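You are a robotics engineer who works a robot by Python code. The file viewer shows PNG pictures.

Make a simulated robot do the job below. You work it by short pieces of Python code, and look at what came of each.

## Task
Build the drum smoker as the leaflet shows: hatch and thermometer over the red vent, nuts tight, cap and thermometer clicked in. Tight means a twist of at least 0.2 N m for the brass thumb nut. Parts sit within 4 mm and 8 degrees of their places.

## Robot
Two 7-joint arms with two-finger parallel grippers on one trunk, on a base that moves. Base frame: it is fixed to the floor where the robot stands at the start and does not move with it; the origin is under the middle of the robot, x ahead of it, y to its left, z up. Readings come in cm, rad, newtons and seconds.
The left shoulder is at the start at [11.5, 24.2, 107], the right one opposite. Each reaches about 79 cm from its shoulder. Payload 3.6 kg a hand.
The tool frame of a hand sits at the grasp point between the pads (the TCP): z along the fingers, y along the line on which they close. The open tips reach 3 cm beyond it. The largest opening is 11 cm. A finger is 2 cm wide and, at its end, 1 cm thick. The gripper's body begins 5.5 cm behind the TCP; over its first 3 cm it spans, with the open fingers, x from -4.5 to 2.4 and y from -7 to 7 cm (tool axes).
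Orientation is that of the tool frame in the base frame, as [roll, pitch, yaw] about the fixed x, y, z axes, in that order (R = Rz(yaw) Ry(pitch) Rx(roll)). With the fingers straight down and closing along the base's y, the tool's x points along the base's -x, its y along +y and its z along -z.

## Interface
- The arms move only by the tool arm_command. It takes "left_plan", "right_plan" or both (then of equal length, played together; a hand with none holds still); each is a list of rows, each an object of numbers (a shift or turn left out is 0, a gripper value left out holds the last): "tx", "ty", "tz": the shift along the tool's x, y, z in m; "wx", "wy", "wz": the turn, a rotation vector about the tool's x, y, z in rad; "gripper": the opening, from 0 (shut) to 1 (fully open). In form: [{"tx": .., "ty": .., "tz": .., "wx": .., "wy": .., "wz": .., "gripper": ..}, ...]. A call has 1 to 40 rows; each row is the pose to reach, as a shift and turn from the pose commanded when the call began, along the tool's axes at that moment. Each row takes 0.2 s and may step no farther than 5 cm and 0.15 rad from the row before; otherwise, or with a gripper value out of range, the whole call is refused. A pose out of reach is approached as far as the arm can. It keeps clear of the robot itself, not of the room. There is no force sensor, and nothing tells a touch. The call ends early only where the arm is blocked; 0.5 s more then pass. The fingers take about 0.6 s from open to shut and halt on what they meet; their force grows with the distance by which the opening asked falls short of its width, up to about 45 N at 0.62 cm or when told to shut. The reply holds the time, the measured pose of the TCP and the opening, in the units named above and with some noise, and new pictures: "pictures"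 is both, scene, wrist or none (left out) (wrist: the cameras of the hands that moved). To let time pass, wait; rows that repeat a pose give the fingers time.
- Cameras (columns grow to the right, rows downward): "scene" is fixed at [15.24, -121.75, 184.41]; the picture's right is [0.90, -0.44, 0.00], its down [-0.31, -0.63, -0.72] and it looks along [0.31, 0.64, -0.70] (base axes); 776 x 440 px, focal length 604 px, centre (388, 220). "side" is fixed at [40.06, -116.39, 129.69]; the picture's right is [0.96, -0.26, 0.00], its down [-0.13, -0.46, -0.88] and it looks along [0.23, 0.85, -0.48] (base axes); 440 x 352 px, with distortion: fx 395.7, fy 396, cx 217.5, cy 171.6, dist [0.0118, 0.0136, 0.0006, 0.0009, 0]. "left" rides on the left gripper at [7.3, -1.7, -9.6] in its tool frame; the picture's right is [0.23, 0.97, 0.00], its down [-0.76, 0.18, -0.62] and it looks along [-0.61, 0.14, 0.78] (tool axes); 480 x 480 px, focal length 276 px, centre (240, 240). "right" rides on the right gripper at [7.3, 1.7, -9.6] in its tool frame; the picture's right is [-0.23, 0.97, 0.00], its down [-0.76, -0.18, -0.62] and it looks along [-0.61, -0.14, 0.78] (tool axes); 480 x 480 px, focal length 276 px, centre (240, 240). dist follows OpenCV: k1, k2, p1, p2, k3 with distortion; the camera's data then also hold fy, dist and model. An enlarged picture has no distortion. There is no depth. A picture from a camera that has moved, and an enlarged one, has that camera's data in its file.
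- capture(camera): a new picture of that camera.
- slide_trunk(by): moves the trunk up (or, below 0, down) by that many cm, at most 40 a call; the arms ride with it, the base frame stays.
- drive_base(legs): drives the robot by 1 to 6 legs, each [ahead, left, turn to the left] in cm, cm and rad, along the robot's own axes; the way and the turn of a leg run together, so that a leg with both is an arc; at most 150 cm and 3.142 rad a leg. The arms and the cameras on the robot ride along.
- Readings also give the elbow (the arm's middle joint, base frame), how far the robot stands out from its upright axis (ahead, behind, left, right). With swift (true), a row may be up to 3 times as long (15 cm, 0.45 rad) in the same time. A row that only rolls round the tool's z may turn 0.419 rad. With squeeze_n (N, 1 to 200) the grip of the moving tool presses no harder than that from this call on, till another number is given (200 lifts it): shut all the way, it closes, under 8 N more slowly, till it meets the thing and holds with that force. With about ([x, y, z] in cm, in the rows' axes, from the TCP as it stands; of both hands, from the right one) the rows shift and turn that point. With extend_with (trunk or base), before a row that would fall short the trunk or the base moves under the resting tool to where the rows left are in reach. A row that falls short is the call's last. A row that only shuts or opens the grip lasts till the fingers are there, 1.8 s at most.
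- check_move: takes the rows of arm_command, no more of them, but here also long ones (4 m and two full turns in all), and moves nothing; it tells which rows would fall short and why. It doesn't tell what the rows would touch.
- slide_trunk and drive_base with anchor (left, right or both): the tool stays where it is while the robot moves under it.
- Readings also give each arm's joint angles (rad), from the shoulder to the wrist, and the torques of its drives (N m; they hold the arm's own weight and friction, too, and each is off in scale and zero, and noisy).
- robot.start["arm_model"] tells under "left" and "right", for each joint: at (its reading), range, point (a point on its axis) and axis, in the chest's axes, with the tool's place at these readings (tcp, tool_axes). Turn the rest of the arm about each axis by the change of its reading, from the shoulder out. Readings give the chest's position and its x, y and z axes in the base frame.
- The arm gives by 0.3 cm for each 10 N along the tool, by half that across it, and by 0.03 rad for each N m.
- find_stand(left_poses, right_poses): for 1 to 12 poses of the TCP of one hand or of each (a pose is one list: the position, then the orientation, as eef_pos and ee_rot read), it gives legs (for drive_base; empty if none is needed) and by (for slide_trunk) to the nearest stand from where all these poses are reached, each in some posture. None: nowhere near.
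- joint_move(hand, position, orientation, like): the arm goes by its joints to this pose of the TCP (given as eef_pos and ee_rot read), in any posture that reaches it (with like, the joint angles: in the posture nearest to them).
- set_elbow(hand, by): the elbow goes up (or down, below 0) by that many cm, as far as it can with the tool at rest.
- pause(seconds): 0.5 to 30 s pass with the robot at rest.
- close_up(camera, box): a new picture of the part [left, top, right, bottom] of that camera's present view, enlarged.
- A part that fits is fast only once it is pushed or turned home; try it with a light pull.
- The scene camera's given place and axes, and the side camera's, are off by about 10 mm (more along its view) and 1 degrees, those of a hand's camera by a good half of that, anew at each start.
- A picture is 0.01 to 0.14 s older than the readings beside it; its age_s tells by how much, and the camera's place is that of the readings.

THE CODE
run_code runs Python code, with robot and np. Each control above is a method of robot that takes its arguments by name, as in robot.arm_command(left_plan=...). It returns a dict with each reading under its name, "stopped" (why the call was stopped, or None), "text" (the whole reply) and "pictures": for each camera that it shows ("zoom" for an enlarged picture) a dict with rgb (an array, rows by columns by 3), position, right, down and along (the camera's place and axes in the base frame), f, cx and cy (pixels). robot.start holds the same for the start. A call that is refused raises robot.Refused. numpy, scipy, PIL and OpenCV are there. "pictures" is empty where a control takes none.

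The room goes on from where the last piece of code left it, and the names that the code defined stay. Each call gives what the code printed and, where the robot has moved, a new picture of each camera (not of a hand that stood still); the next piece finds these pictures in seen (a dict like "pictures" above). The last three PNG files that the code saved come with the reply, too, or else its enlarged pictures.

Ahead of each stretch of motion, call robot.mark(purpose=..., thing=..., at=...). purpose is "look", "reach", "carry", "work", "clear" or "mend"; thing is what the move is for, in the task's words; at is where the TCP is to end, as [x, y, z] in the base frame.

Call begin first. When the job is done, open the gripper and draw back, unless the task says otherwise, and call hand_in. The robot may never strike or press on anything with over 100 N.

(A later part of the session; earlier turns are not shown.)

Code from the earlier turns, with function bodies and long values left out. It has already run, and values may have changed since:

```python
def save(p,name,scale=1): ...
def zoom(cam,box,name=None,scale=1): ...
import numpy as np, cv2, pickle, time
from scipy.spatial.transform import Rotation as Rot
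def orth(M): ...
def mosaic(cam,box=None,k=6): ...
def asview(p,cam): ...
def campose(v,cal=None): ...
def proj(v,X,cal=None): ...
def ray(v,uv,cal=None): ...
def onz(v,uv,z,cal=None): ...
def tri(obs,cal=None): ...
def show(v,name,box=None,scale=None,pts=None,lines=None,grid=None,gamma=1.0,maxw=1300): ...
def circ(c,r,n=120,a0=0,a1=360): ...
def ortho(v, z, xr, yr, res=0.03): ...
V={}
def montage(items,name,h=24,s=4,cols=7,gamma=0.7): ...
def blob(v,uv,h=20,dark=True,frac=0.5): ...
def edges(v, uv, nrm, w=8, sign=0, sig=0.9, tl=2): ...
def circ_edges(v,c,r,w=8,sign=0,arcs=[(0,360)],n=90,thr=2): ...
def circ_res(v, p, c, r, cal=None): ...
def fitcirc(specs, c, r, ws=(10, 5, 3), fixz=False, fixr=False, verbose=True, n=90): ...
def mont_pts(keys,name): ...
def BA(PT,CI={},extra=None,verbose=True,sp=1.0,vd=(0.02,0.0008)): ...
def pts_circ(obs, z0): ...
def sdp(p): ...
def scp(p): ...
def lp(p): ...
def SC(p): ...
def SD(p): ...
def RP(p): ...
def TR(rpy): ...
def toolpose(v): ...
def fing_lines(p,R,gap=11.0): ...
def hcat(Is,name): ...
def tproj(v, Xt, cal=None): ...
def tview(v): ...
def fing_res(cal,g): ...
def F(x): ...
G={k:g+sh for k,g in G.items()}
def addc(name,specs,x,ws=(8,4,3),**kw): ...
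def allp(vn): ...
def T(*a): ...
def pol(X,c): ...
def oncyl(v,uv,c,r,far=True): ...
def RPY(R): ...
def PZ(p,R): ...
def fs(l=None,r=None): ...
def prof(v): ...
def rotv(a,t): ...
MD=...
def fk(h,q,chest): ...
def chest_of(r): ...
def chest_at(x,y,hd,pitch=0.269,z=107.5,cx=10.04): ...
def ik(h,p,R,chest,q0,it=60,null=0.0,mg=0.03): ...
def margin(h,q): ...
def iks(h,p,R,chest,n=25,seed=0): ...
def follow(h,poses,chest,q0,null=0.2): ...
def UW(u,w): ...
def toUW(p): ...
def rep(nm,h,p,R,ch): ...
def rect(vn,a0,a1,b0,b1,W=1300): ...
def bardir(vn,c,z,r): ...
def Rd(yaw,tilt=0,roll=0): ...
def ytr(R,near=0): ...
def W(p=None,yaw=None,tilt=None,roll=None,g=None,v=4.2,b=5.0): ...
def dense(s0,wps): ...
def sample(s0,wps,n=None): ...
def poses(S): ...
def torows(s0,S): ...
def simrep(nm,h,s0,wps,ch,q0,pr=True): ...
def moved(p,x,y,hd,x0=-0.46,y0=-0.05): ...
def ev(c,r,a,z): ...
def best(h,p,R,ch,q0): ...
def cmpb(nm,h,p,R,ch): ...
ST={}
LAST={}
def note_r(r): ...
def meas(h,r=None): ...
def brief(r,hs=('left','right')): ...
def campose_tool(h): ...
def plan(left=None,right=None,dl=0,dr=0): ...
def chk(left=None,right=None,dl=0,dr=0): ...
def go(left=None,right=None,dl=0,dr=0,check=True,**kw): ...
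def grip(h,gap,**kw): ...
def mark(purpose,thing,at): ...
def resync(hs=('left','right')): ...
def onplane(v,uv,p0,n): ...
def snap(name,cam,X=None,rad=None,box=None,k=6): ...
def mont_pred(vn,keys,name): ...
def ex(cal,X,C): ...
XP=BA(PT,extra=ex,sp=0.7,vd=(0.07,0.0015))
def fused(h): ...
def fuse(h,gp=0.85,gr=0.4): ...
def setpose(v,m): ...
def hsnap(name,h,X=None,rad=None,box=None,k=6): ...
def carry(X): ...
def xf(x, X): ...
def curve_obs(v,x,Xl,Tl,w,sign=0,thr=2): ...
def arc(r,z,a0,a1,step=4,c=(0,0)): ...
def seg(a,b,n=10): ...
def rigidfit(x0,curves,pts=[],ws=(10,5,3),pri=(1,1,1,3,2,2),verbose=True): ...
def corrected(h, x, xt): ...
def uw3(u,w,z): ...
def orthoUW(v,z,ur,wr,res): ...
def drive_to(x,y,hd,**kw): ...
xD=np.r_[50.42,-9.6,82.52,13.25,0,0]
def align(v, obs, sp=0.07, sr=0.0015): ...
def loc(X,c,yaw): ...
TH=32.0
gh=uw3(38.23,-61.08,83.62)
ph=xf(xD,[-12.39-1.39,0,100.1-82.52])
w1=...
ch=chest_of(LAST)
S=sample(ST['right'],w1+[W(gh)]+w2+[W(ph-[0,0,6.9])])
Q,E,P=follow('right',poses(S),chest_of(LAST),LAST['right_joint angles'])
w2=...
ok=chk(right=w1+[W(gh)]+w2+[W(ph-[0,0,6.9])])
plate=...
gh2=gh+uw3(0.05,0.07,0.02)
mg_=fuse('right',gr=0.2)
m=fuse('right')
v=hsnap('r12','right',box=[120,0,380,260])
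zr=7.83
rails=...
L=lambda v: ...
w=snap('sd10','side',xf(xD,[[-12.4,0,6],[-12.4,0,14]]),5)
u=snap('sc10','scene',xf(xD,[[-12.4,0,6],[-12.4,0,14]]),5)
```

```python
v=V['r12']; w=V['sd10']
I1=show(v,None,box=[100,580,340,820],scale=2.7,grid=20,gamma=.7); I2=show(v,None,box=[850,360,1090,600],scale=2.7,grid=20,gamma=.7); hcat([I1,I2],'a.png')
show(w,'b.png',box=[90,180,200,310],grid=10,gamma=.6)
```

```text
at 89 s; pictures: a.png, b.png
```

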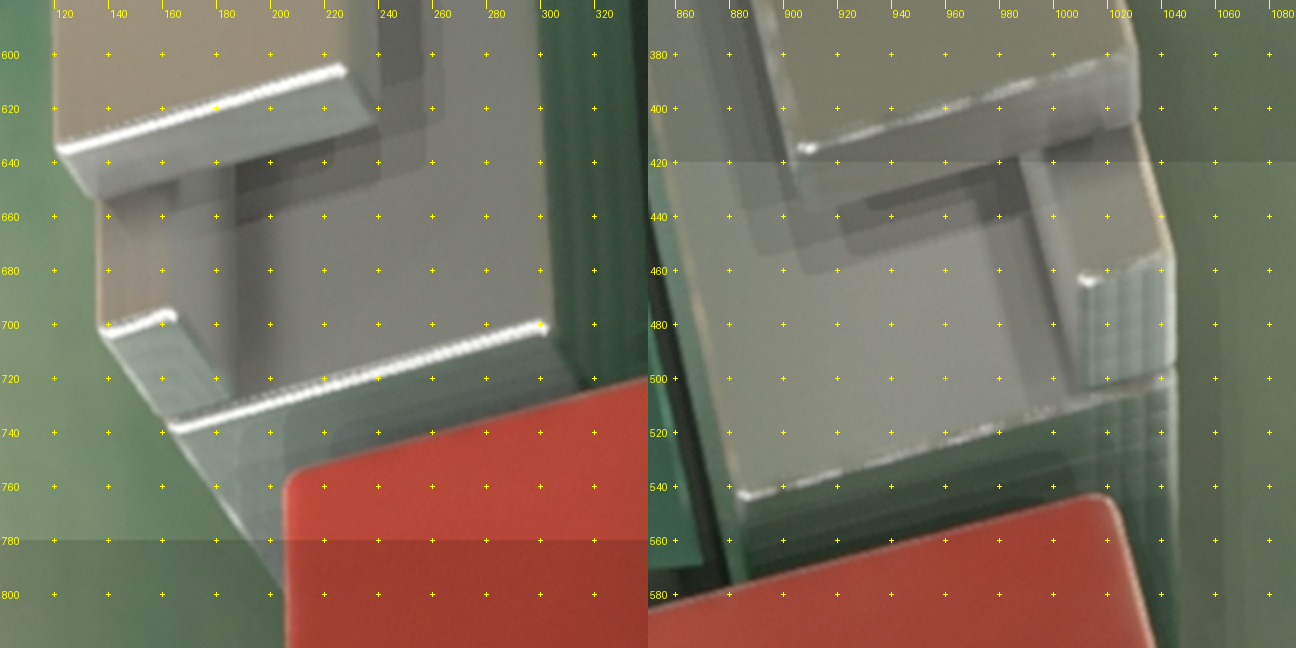

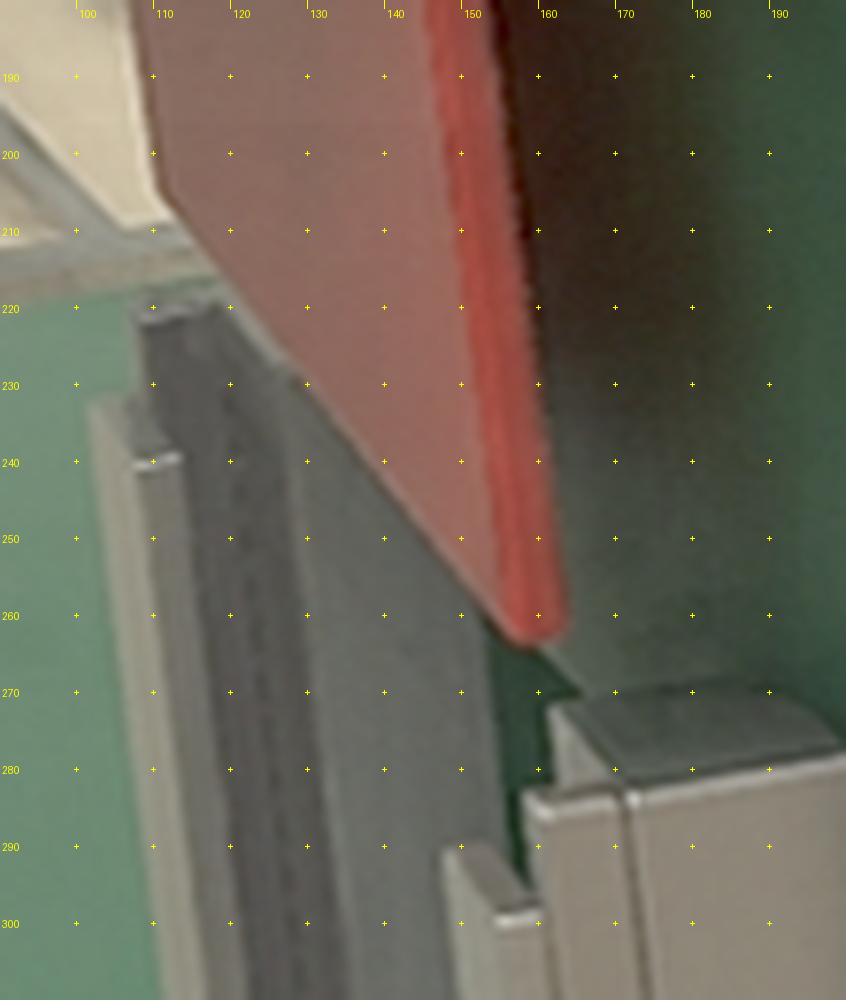

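```python
def lD(X): return loc(X,xD,xD[3])[0]
pts={}
for nm,a,b in [('plate -y',(205,755),(156,263.5)),('plate +y',(1022,541),(110.5,205)),('side in front -y',(164,696),(158.5,283.2)),('side in front +y',(1011,464),(108.5,221.8)),('back in -y',(302,700),(161.8,272)),('back in +y',(884,543),(126.5,228.5)),('lip in -y',(228,605),(147.8,291)),('lip in +y',(905,415),(108,240.7))]:
    X,e=T('r12',a,'sd10',b); pts[nm]=lD(X); print(nm,lD(X),e)
for uv in [(226,1388),(1183,1185)]: print(lD(onz(V['r12'],np.array(uv,float),pts['plate -y'][2]+7)))
print('edge top',lD(onplane(V['sd10'],(145.5,180),xf(xD,[0,pts['plate -y'][1],0]),xf(np.r_[0,0,0,xD[3:]],[0,1,0]))),lD(onplane(V['sd10'],(140.5,143),xf(xD,[0,pts['plate -y'][1],0]),xf(np.r_[0,0,0,xD[3:]],[0,1,0]))))
```

```text
plate -y [-12.572  -3.998  91.201] [0.007 0.007]
plate +y [-12.462   4.176  91.172] [0.003 0.003]
side in front -y [-12.662  -4.37   90.423] [0.006 0.006]
side in front +y [-12.629   4.228  90.377] [0.014 0.014]
back in -y [-12.165  -3.111  90.412] [0.001 0.001]
back in +y [-12.128   2.964  90.383] [0.005 0.005]
lip in -y [-12.962  -3.504  89.806] [0.003 0.003]
lip in +y [-12.951   3.351  89.8  ] [0.009 0.009]
[-12.837  -3.861  98.201]
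[-12.869   4.051  98.201]
edge top [-12.596  -3.998  95.004] [-12.618  -3.998  96.65 ]
at 89 s; pictures: none, as the robot has not moved
```

```python
Rl_=Rot.from_euler('z',xD[3],degrees=True).as_matrix()
p=ST['right'][:3]+Rl_@[-0.04,-0.17,0]
r=go(right=[W(p-[0,0,0.3],yaw=ST['right'][3]+0.5,v=0.6,b=0.15),W(p-[0,0,1.7],v=0.6)])
m2=fused('right'); print(m2,m2[:3]-p)
v=hsnap('r13','right',box=[125,40,325,170]); show(v,'a.png',gamma=.8)
w=snap('sd11','side',xf(xD,[[-12.4,0,6],[-12.4,0,12]]),4); show(w,'b.png',gamma=.7)
```

```text
4 rows
t 90.7 stopped None base [-2.56, -23.72, 0.454] chest [6.24, -19.46, 107.57] [0.238, 0.1161, 0.9643] trunk [-18.8, 57.5]
  right meas [ 36.86 -12.86  98.41  13.78  31.97  -0.03   8.1 ] cmd [ 36.95 -12.87  98.37  13.68  31.96  -0.04   0.  ] 
     q [2.166, 0.365, -1.527, 2.389, -2.505, 2.262, -1.756] tq [12.29, 0.69, 4.5, -0.93, -0.69, -0.16, -0.07] elb [48.0, -35.54, 116.86]
  !! right joints allow a turn about the tool's z of [5.061, -1.571]
[ 36.945 -12.829  98.378  13.72   32.041  -0.035] [-0.007  0.045 -1.693]
at 91 s; pictures: scene, right, side, a.png, b.png
```

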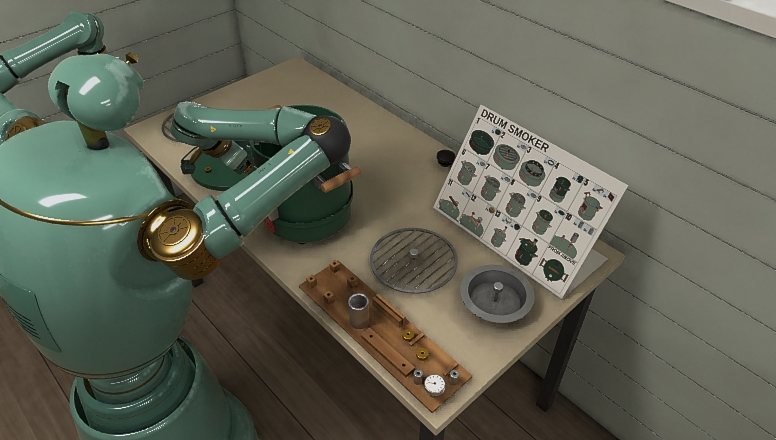

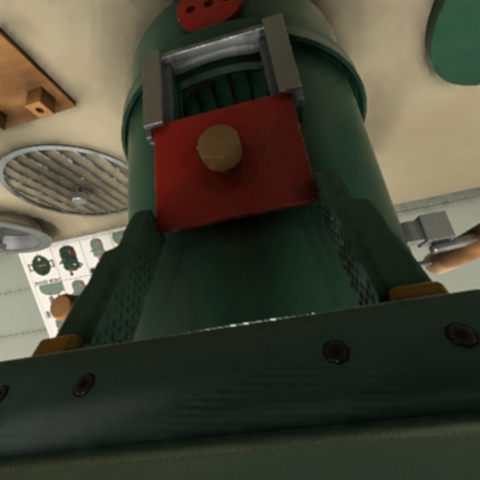

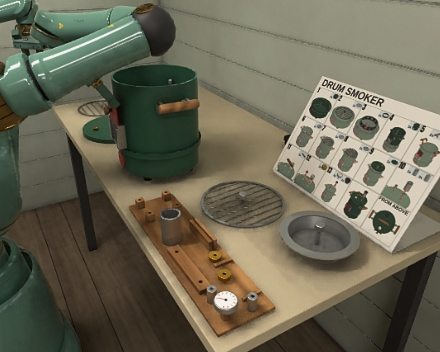

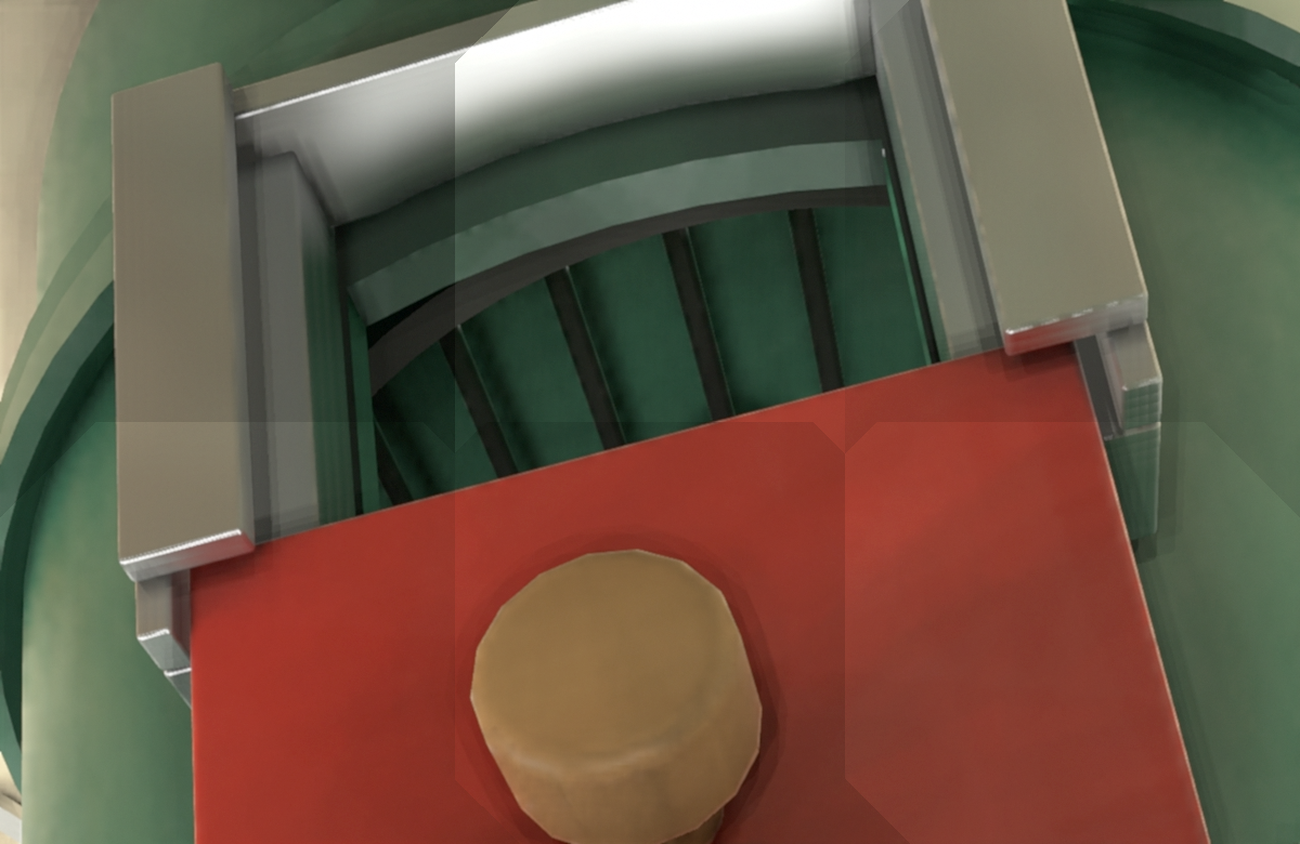

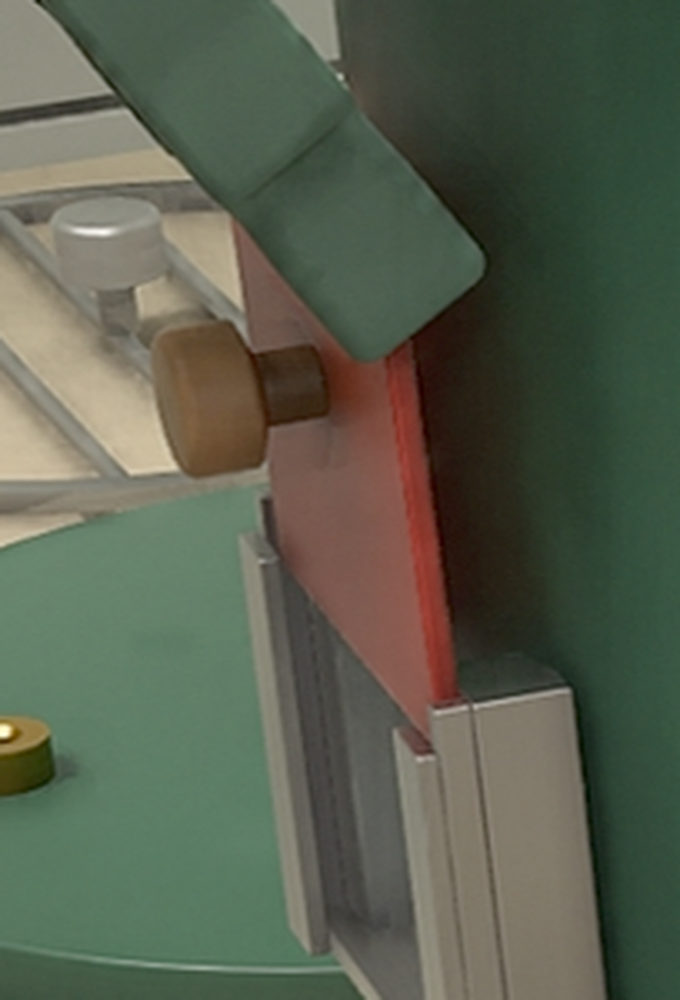

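```python
p2=ST['right'][:3]+Rl_@[0.04,0,0]; p2[2]=93.25
r=go(right=[W(p2,v=1.1)]); m=fused('right'); print(m)
mark('clear','hatch',p2+[-2,0,6])
r=grip('right',9.6)
w=snap('sd12','side',xf(xD,[[-12.4,0,2],[-12.4,0,9]]),4); show(w,'b.png',gamma=.7)
park=np.r_[np.array([-2.7,-23.6])+Rot.from_euler('z',26,degrees=True).as_matrix()[:2,:2]@[54.0,-57.0],94]
wr=[W(p2+uw3(-1.5,0,7),tilt=22,v=3,b=3),W(uw3(31.5,-38,103),tilt=4,yaw=8,g=4.4,b=5),W(uw3(37,-54,101),tilt=0,yaw=-12,b=8),W(park,yaw=-42,roll=0)]
print(park); ok=chk(right=wr)
if ok:
    mark('reach','water pan',[78.5,-55.7,80.7])
    r=go(right=wr); fuse('right')
    u=snap('sc13','scene',xf(xD,[[-12.4,0,0],[0,0,19],[0,16,15],[0,-16,15]]),6); show(u,'a.png',gamma=.7)
```

```text
6 rows
t 92.2 stopped None base [-2.56, -23.72, 0.454] chest [6.21, -19.46, 107.62] [0.2374, 0.1159, 0.9645] trunk [-18.8, 57.5]
  right meas [ 37.02 -12.76  93.32  13.61  31.91  -0.26   8.1 ] cmd [ 36.99 -12.87  93.25  13.68  31.96  -0.04   0.  ] 
     q [2.115, 0.337, -1.691, 2.421, -2.578, 2.14, -1.604] tq [12.65, 0.31, 4.65, -0.52, -0.81, -0.01, -0.11] elb [48.13, -34.58, 115.04]
  !! right joints allow a turn about the tool's z of [4.887, -1.92]
[ 37.013 -12.806  93.315  13.66   31.961  -0.244]
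t 92.8 stopped None base [-2.56, -23.72, 0.454] chest [6.23, -19.47, 107.63] [0.2374, 0.1158, 0.9645] trunk [-18.8, 57.5]
  right meas [ 36.87 -12.71  93.32  13.61  31.91  -0.26   9.57] cmd [ 36.99 -12.87  93.25  13.68  31.96  -0.04   9.6 ] 
     q [2.114, 0.337, -1.693, 2.419, -2.578, 2.14, -1.602] tq [11.77, 0.7, 4.39, -0.47, -0.58, -0.11, -0.12] elb [48.13, -34.58, 115.04]
  !! right joints allow a turn about the tool's z of [4.887, -1.92]
[ 70.822 -51.159  94.   ]
20 rows: every row is in reach
20 rows
t 97.2 stopped None base [-2.56, -23.72, 0.454] chest [6.1, -19.36, 107.78] [0.236, 0.115, 0.9649] trunk [-18.8, 57.5]
  right meas [ 70.93 -51.02  94.   -41.57  -0.23   0.15   4.41] cmd [ 70.82 -51.16  94.   -42.     0.     0.     4.4 ] 
     q [1.997, 1.189, -1.611, 1.119, -2.274, 2.094, -2.745] tq [12.95, -1.63, 5.12, 0.63, -0.18, -0.05, -0.16] elb [43.58, -59.29, 109.46]
  !! right joints allow a turn about the tool's z of [5.934, -0.349]
right fused [ 70.93 -51.03  94.02 -41.61  -0.23   0.05] diff [ 0.11  0.13  0.02  0.39 -0.23  0.05]
at 97 s; pictures: scene, right, side, b.png, a.png
```

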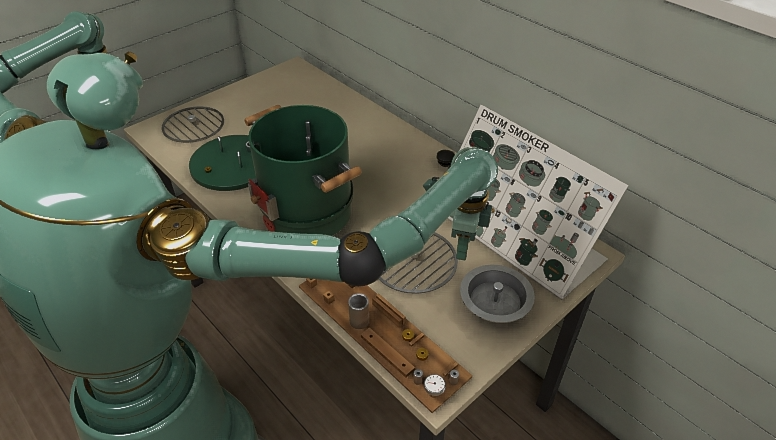

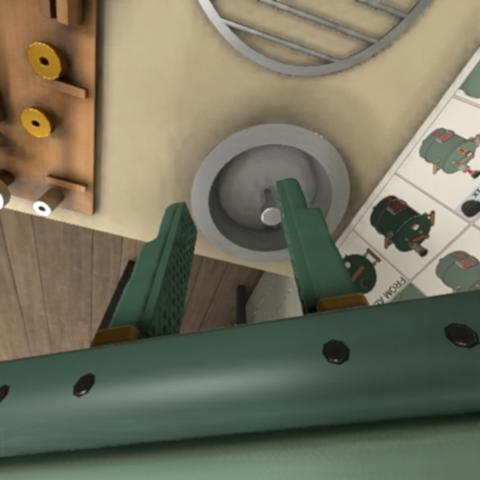

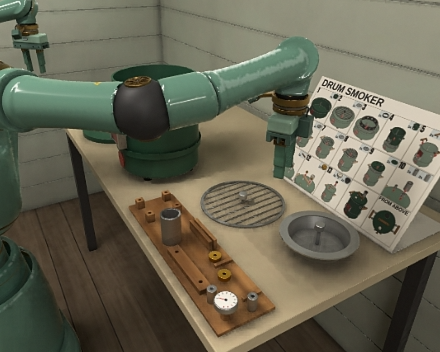

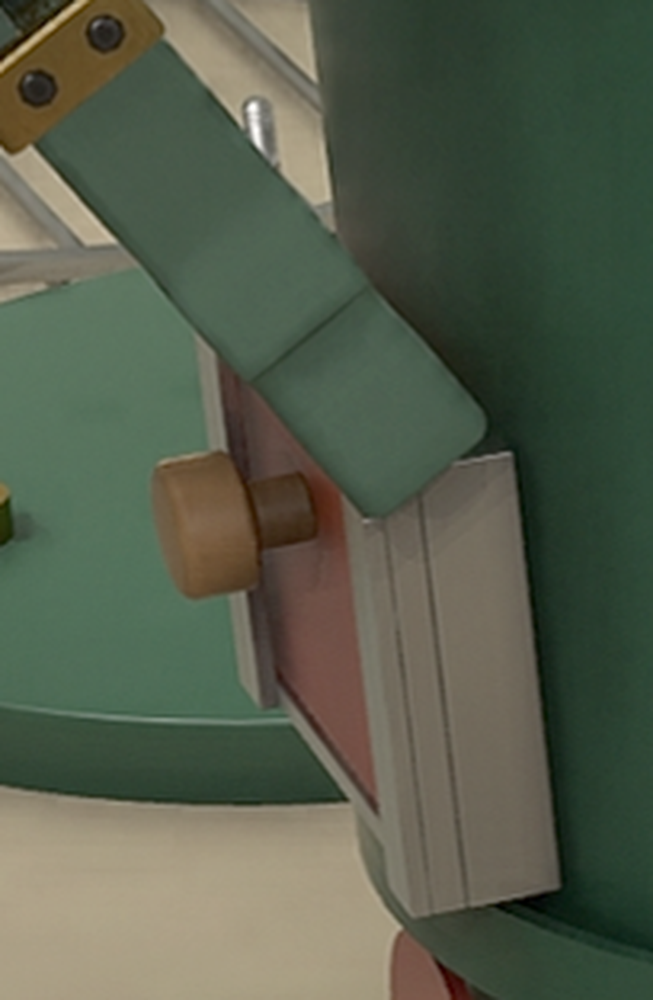

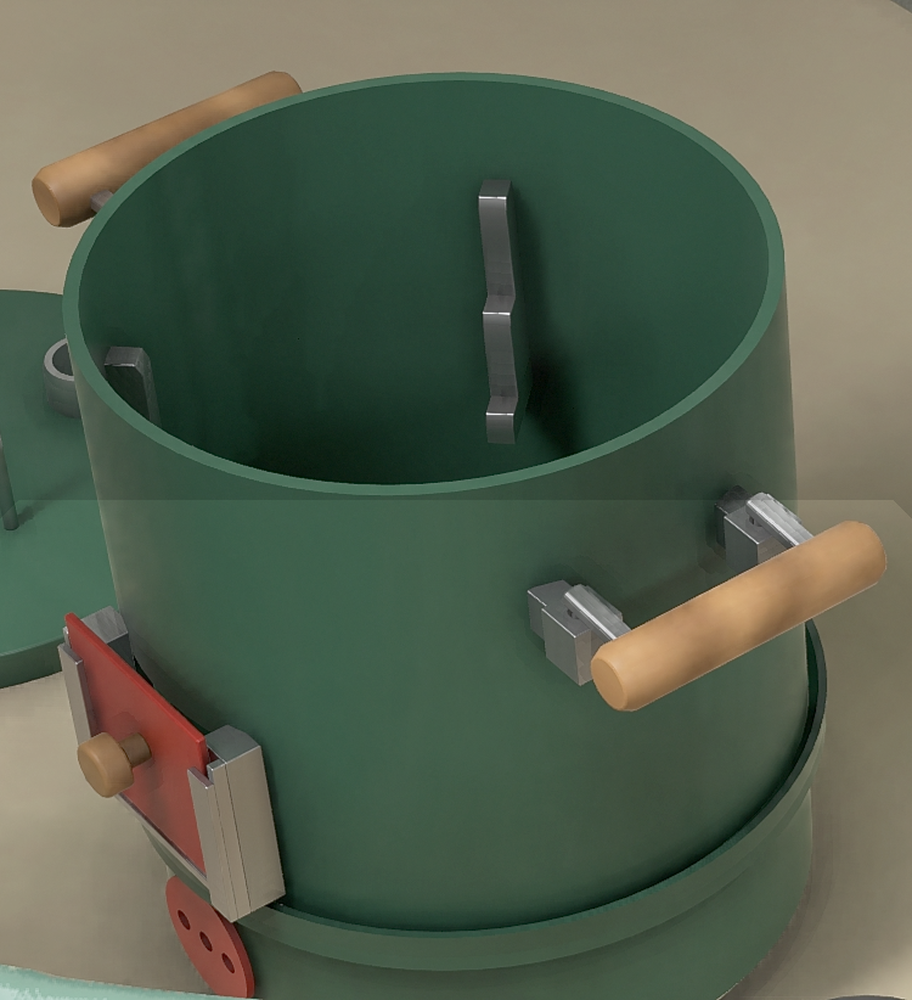

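```python
v=hsnap('r14','right',box=[170,100,370,280])
x,O=fitcirc([(v,[(-100,-10),(100,230)],0)],G['pan'][:3],8.38,ws=(12,5,3),fixz=True)
x,y=UW(6,-17)
r=drive_to(x,y,15.55)
v=hsnap('r15','right',box=[100,20,380,270],k=4)
x,O=fitcirc([(v,[(70,250)],0)],G['pan'][:3],8.38,ws=(12,5,3),fixz=True)
PK=XP['pank']
show(v,'a.png',lines=[proj(v,circ(G['pan'][:3],8.38)),proj(v,circ(PK,1.1))],gamma=.8,grid=100)
show(V['r11'],'b.png',box=[100,580,700,900],grid=50,lines=[proj(V['r11'],circ(G['pan'][:3],8.38)),proj(V['r11'],circ(G['pan'][:3]-[0,0,.4],8.38)),proj(V['r11'],circ(PK,1.1)),proj(V['r11'],circ(PK-[0,0,1.2],1.1)),proj(V['r11'],circ([PK[0],PK[1],74.05],6.0))])
```

```text
circle [ 78.504 -55.581  77.457   8.399] [(50, 0.16)]
left cam [37.06 43.95 95.01 49.94  0.    0.01] read [37.13 44.   94.96 49.94 -0.17  0.09  4.19]
right cam [ 77.73 -55.35  93.95 -52.17  -0.     0.02] read [ 77.78 -55.08  94.05 -52.12  -0.17   0.21   4.41]
t 100.0 stopped None base [10.59, -14.56, 0.274] chest [19.78, -12.22, 107.75] [0.2532, 0.0701, 0.9649] trunk [-19.1, 57.2]
  left meas [37.13 44.   94.96 49.94 -0.17  0.09  4.19] cmd [37.09 43.97 94.99 49.94 -0.08  0.05  4.2 ] 
     q [2.578, 1.597, -2.079, 1.897, 2.443, -2.258, 1.726] tq [6.35, -7.65, 7.34, -0.85, 0.26, -0.11, 0.04] elb [8.75, 42.37, 107.35]
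  right meas [ 77.78 -55.08  94.05 -52.12  -0.17   0.21   4.41] cmd [ 77.75 -55.22  94.   -52.14  -0.09   0.11   4.4 ] 
     q [1.997, 1.189, -1.611, 1.121, -2.276, 2.093, -2.744] tq [12.36, -1.97, 5.47, 0.87, -0.1, 0.08, -0.12] elb [49.39, -58.18, 109.16]
circle [ 78.55  -55.621  77.457   8.401] [(38, 0.11)]
at 100 s; pictures: scene, right, left, side, a.png, b.png
```

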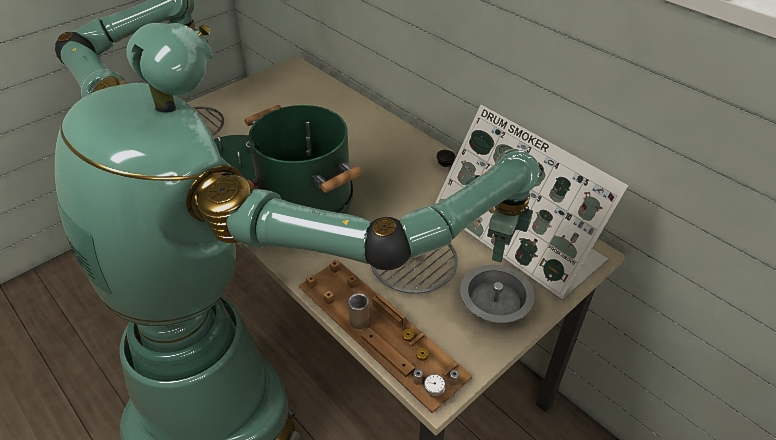

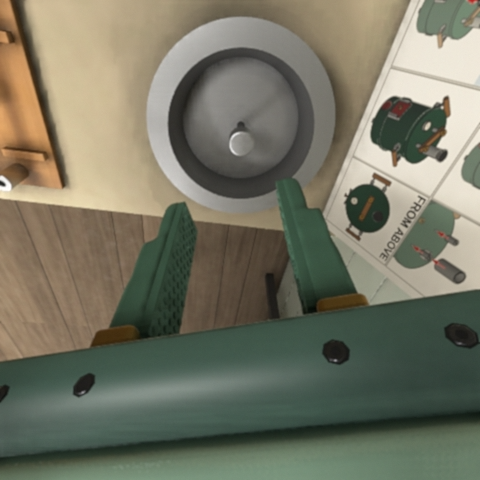

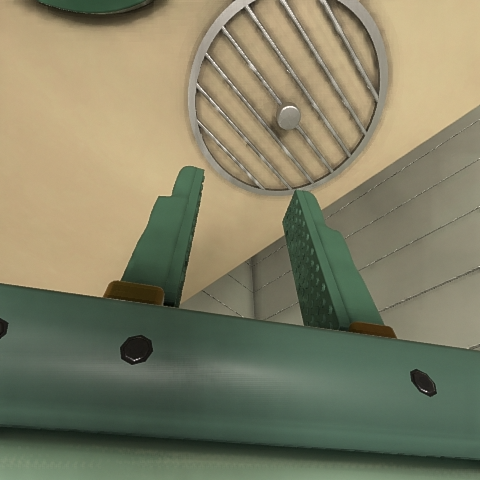

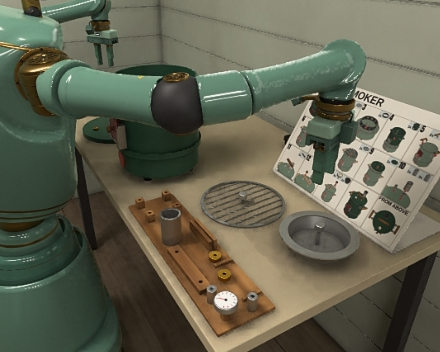

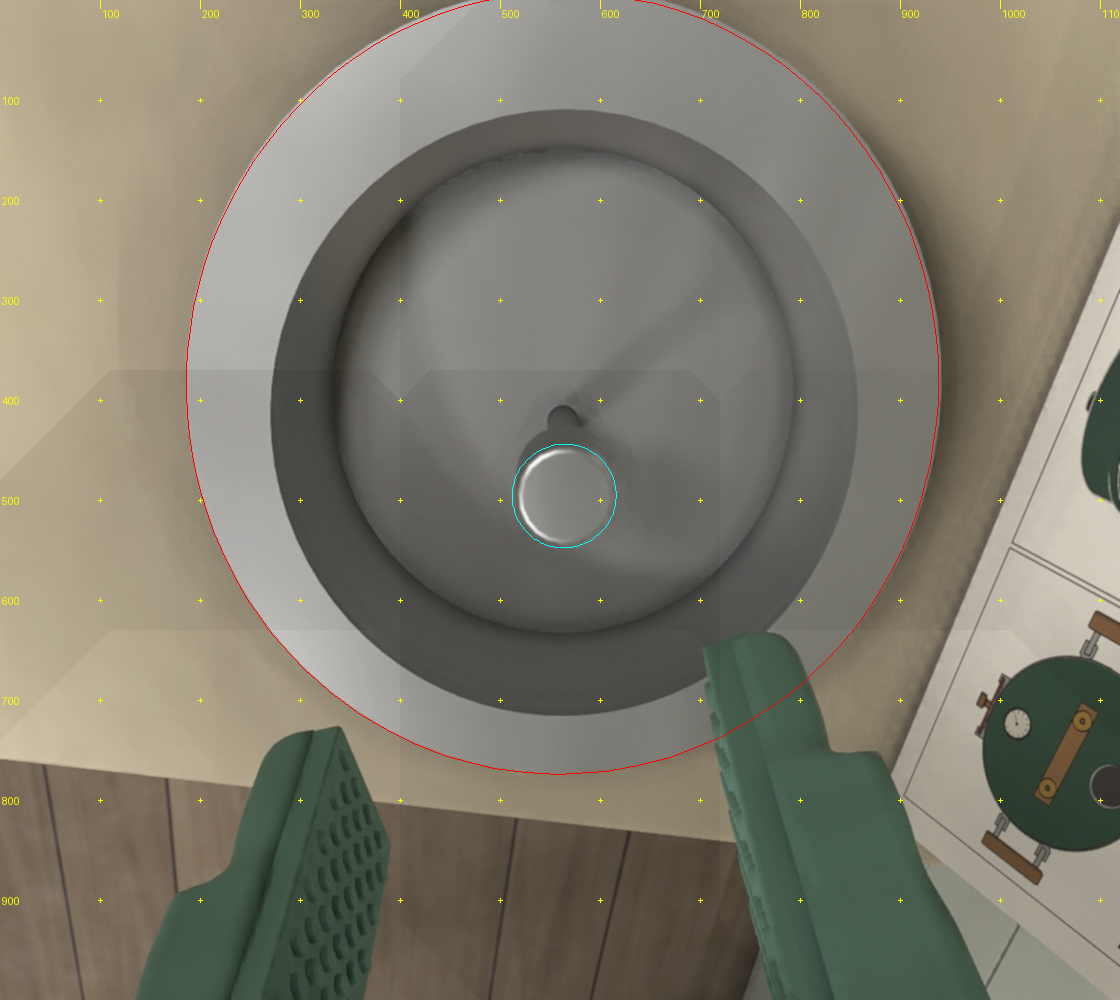

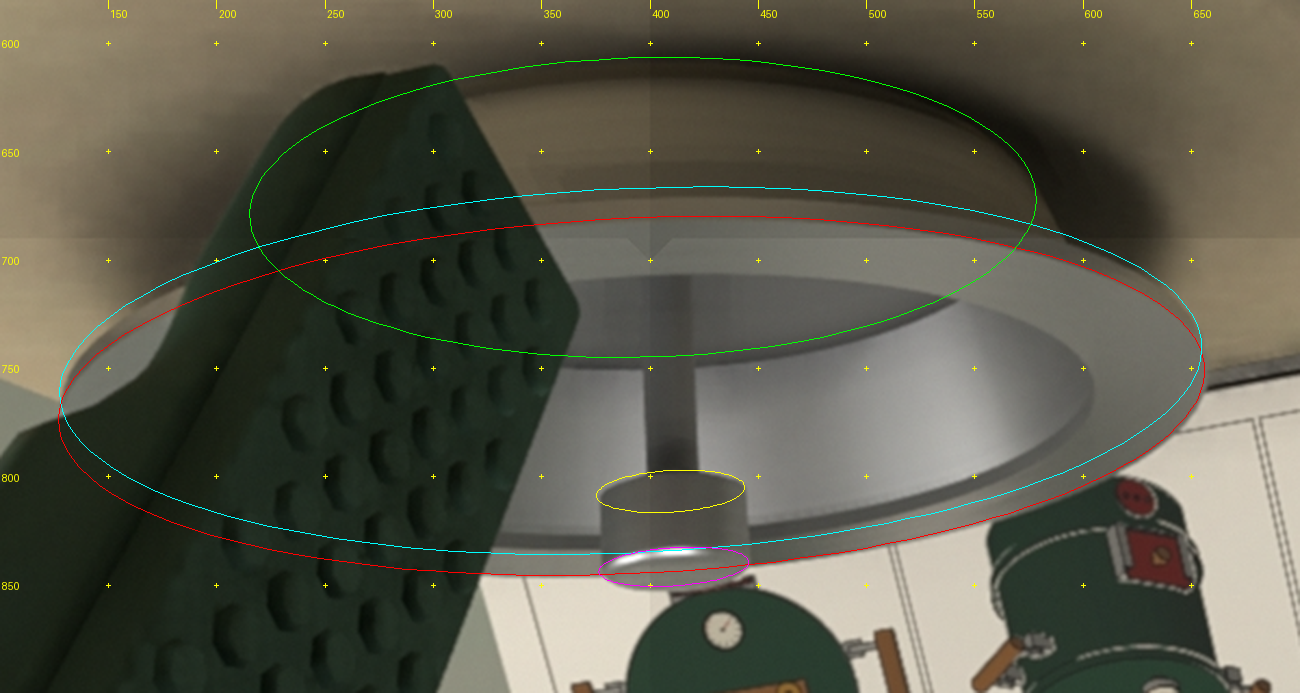

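```python
xD=np.r_[50.40,-9.65,82.52,13.25,0,0]; Dc=xD[:2]
g=np.array([78.53,-55.62,80.8])
wc=[W(g+[0,0,10],v=3,b=5),W([66,-36,110.8],b=10),W([*Dc,110.8],yaw=-30,b=3),W([*Dc,97.5],v=2.5)]
ok=chk(right=[W(g)]+wc+[W([*Dc,93.5])])
if ok:
    r=go(right=[W(g+[0,0,5],yaw=-52,tilt=0,roll=0,v=3,b=2),W(g,v=2)])
    r=grip('right',0); mg_=fuse('right',gr=0.3)
    mark('carry','water pan',[*Dc,93.5])
    r=go(right=wc); m=fuse('right')
    v=hsnap('r16','right',box=[0,0,480,330],k=3)
    Rg_=Rd(*mg_[3:6]); Rm=Rd(*m[3:6]); c=carry([78.53,-55.62,77.457]); print(c)
    x,O=fitcirc([(v,[(-120,120)],0)],c,8.39,ws=(10,5,3),fixr=True)
    show(v,'a.png',lines=[proj(v,circ(x[:3],8.39)),proj(v,circ([*Dc,89.87],8.6)),proj(v,circ([*Dc,93.37],8.75)),proj(v,circ([*Dc,97.37],10)),proj(v,circ([*Dc,97.37],11))],gamma=.7,grid=100)
```

```text
30 rows: every row is in reach
8 rows
t 101.8 stopped None base [10.58, -14.57, 0.274] chest [19.75, -12.23, 107.75] [0.2531, 0.0701, 0.9649] trunk [-19.1, 57.2]
  right meas [ 78.49 -55.55  80.82 -52.12  -0.17   0.09   4.41] cmd [ 78.53 -55.62  80.8  -52.     0.     0.     4.4 ] 
     q [1.644, 1.145, -1.534, 1.033, -2.08, 1.693, -2.592] tq [12.92, 2.49, 5.5, 0.92, -0.1, 0.0, -0.05] elb [50.05, -56.93, 104.6]
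  !! right joints allow a turn about the tool's z of [5.76, -0.349]
t 102.6 stopped None base [10.58, -14.57, 0.274] chest [19.75, -12.24, 107.75] [0.2531, 0.07, 0.9649] trunk [-19.1, 57.2]
  right meas [ 78.48 -55.54  80.78 -51.94  -0.06   0.09   2.08] cmd [ 78.53 -55.62  80.8  -52.     0.     0.     0.  ] 
     q [1.644, 1.145, -1.536, 1.033, -2.08, 1.693, -2.592] tq [13.03, 2.18, 5.17, 0.61, -0.1, 0.1, -0.1] elb [50.05, -56.93, 104.6]
  !! right joints allow a turn about the tool's z of [5.76, -0.349]
right fused [ 78.52 -55.54  80.71 -51.98  -0.09   0.05] diff [-0.01  0.08 -0.09  0.02 -0.09  0.05]
26 rows
t 108.1 stopped None base [10.58, -14.57, 0.274] chest [19.66, -12.35, 107.85] [0.2517, 0.07, 0.9653] trunk [-19.1, 57.2]
  right meas [ 50.19  -9.73  97.57 -30.     0.11   0.09   2.08] cmd [ 50.4   -9.65  97.5  -30.    -0.03   0.01   0.  ] 
     q [1.878, 0.401, -1.297, 2.101, -2.201, 2.26, -1.436] tq [14.29, 0.46, 6.3, -0.2, -0.1, -0.01, -0.1] elb [59.2, -36.24, 109.51]
  !! right joints allow a turn about the tool's z of [4.887, -1.745]
right fused [ 50.29  -9.74  97.5  -30.01   0.13   0.11] diff [-0.11 -0.09  0.   -0.01  0.16  0.09]
[50.341 -9.805 94.253]
circle [50.339 -9.749 94.24   8.39 ] [(50, 0.15)]
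at 108 s; pictures: scene, right, side, a.png
```

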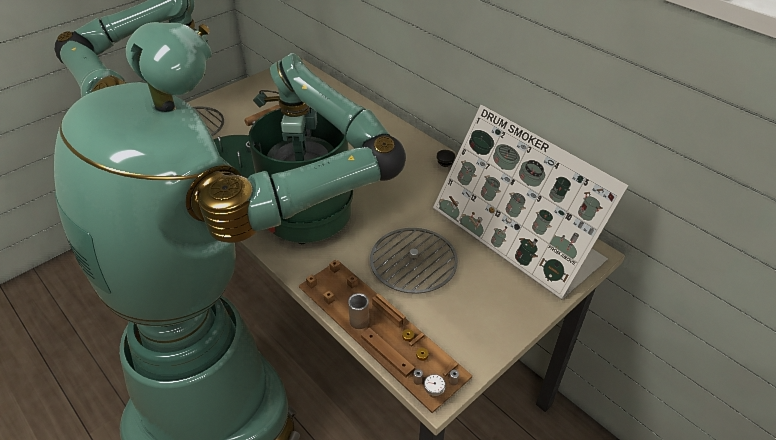

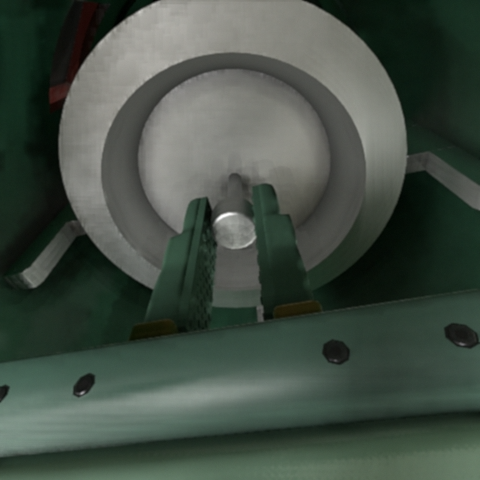

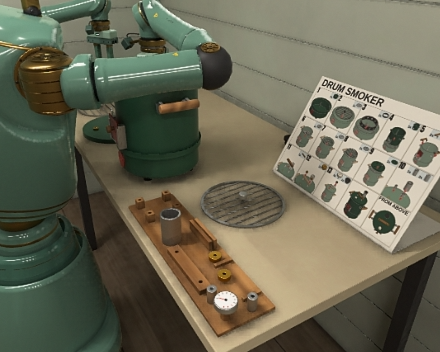

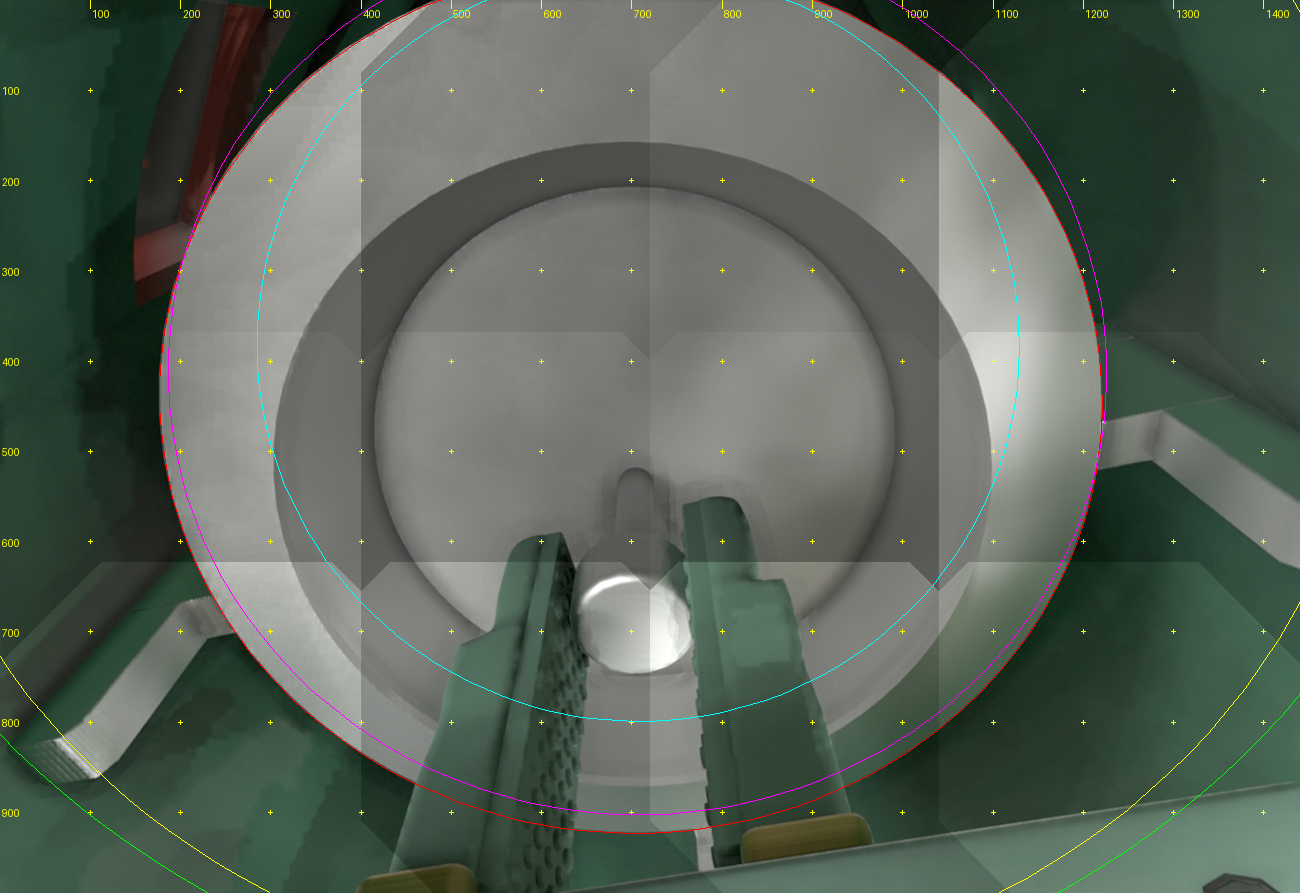

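```python
p=m[:3]+[0.06,0.10,0]; p[2]=93.38
r=go(right=[W(p+[0,0,3.3],v=0.8,b=.4),W(p,v=1.2)]); print(fused('right'))
mark('clear','water pan',[*Dc,107])
r=grip('right',4.2)
v=hsnap('r17','right',box=[0,0,480,330],k=3)
x,O=fitcirc([(v,[(-120,120)],0)],[*Dc,90.17],8.39,ws=(10,5,3),fixr=True)
show(v,'a.png',lines=[proj(v,circ([*Dc,90.17],8.39)),proj(v,circ([*Dc,93.37],8.75))],gamma=.7,grid=100)
g1p=np.array([33.46,46.33,77.9]); g2p=np.array([67.96,-35.6,77.9])
mark('reach','lower cooking grate',g1p)
r=go(right=[W([p[0],p[1],107],v=3.5,b=2),W([63,-29,106],yaw=-35,b=8),W(g2p+[0,0,8],yaw=-35)],left=[W(g1p+[0,0,7],yaw=60,tilt=0,roll=0,b=3),W(g1p,v=2)],dl=7)
fuse('right'); fuse('left')
v=hsnap('l8','left',box=[170,130,330,280]); show(v,'b.png',lines=[proj(v,circ([33.46,46.33,76.8],1.1))],gamma=.8)
```

```text
5 rows
t 109.5 stopped None base [10.58, -14.57, 0.274] chest [19.64, -12.35, 107.86] [0.2514, 0.0699, 0.9654] trunk [-19.1, 57.2]
  right meas [ 50.25  -9.63  93.67 -30.     0.11   0.09   2.08] cmd [ 50.35  -9.64  93.38 -30.     0.03   0.05   0.  ] 
     q [1.801, 0.41, -1.356, 2.131, -2.26, 2.189, -1.395] tq [12.97, 0.66, 5.05, 0.52, -0.01, 0.18, -0.11] elb [59.54, -36.67, 106.93]
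  !! right joints allow a turn about the tool's z of [4.712, -1.745]
[ 50.284  -9.634  93.559 -29.936   0.131   0.041]
t 110.1 stopped None base [10.58, -14.57, 0.274] chest [19.65, -12.35, 107.85] [0.2516, 0.0699, 0.9653] trunk [-19.1, 57.2]
  right meas [ 50.4   -9.63  93.46 -30.     0.11  -0.02   4.15] cmd [ 50.35  -9.64  93.38 -30.     0.03   0.05   4.2 ] 
     q [1.799, 0.41, -1.36, 2.129, -2.264, 2.187, -1.395] tq [13.46, -0.45, 5.59, 0.71, -0.1, -0.04, -0.11] elb [59.54, -36.67, 106.93]
  !! right joints allow a turn about the tool's z of [4.712, -1.745]
circle [50.338 -9.677 90.209  8.39 ] [(47, 0.14)]
19 rows
t 114.3 stopped None base [10.58, -14.57, 0.274] chest [19.7, -12.17, 108.13] [0.2495, 0.0692, 0.9659] trunk [-19.1, 57.2]
  left meas [33.36 46.29 77.98 60.14 -0.11  0.09  4.19] cmd [33.46 46.33 77.9  60.    0.    0.    4.2 ] 
     q [2.21, 1.686, -2.253, 1.85, 1.89, -1.532, 1.424] tq [4.92, -4.06, 7.28, -0.02, 0.18, -0.11, 0.02] elb [6.11, 41.53, 105.43]
  right meas [ 67.97 -35.56  85.9  -35.04   0.06  -0.09   4.15] cmd [ 67.96 -35.6   85.9  -35.     0.03   0.05   4.2 ] 
     q [1.73, 1.175, -1.529, 1.88, -2.213, 1.857, -2.142] tq [11.58, 0.45, 6.09, 1.32, -0.15, -0.05, -0.06] elb [49.52, -57.92, 106.3]
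  !! left joints allow a turn about the tool's z of [4.363, -1.571]
  !! right joints allow a turn about the tool's z of [5.585, -0.873]
right fused [ 67.94 -35.6   85.86 -35.04   0.06  -0.05] diff [-0.02 -0.   -0.04 -0.04  0.02 -0.1 ]
left fused [33.33 46.33 77.97 60.11 -0.04  0.08] diff [-0.13  0.    0.07  0.11 -0.04  0.08]
at 114 s; pictures: scene, right, left, side, a.png, b.png
```

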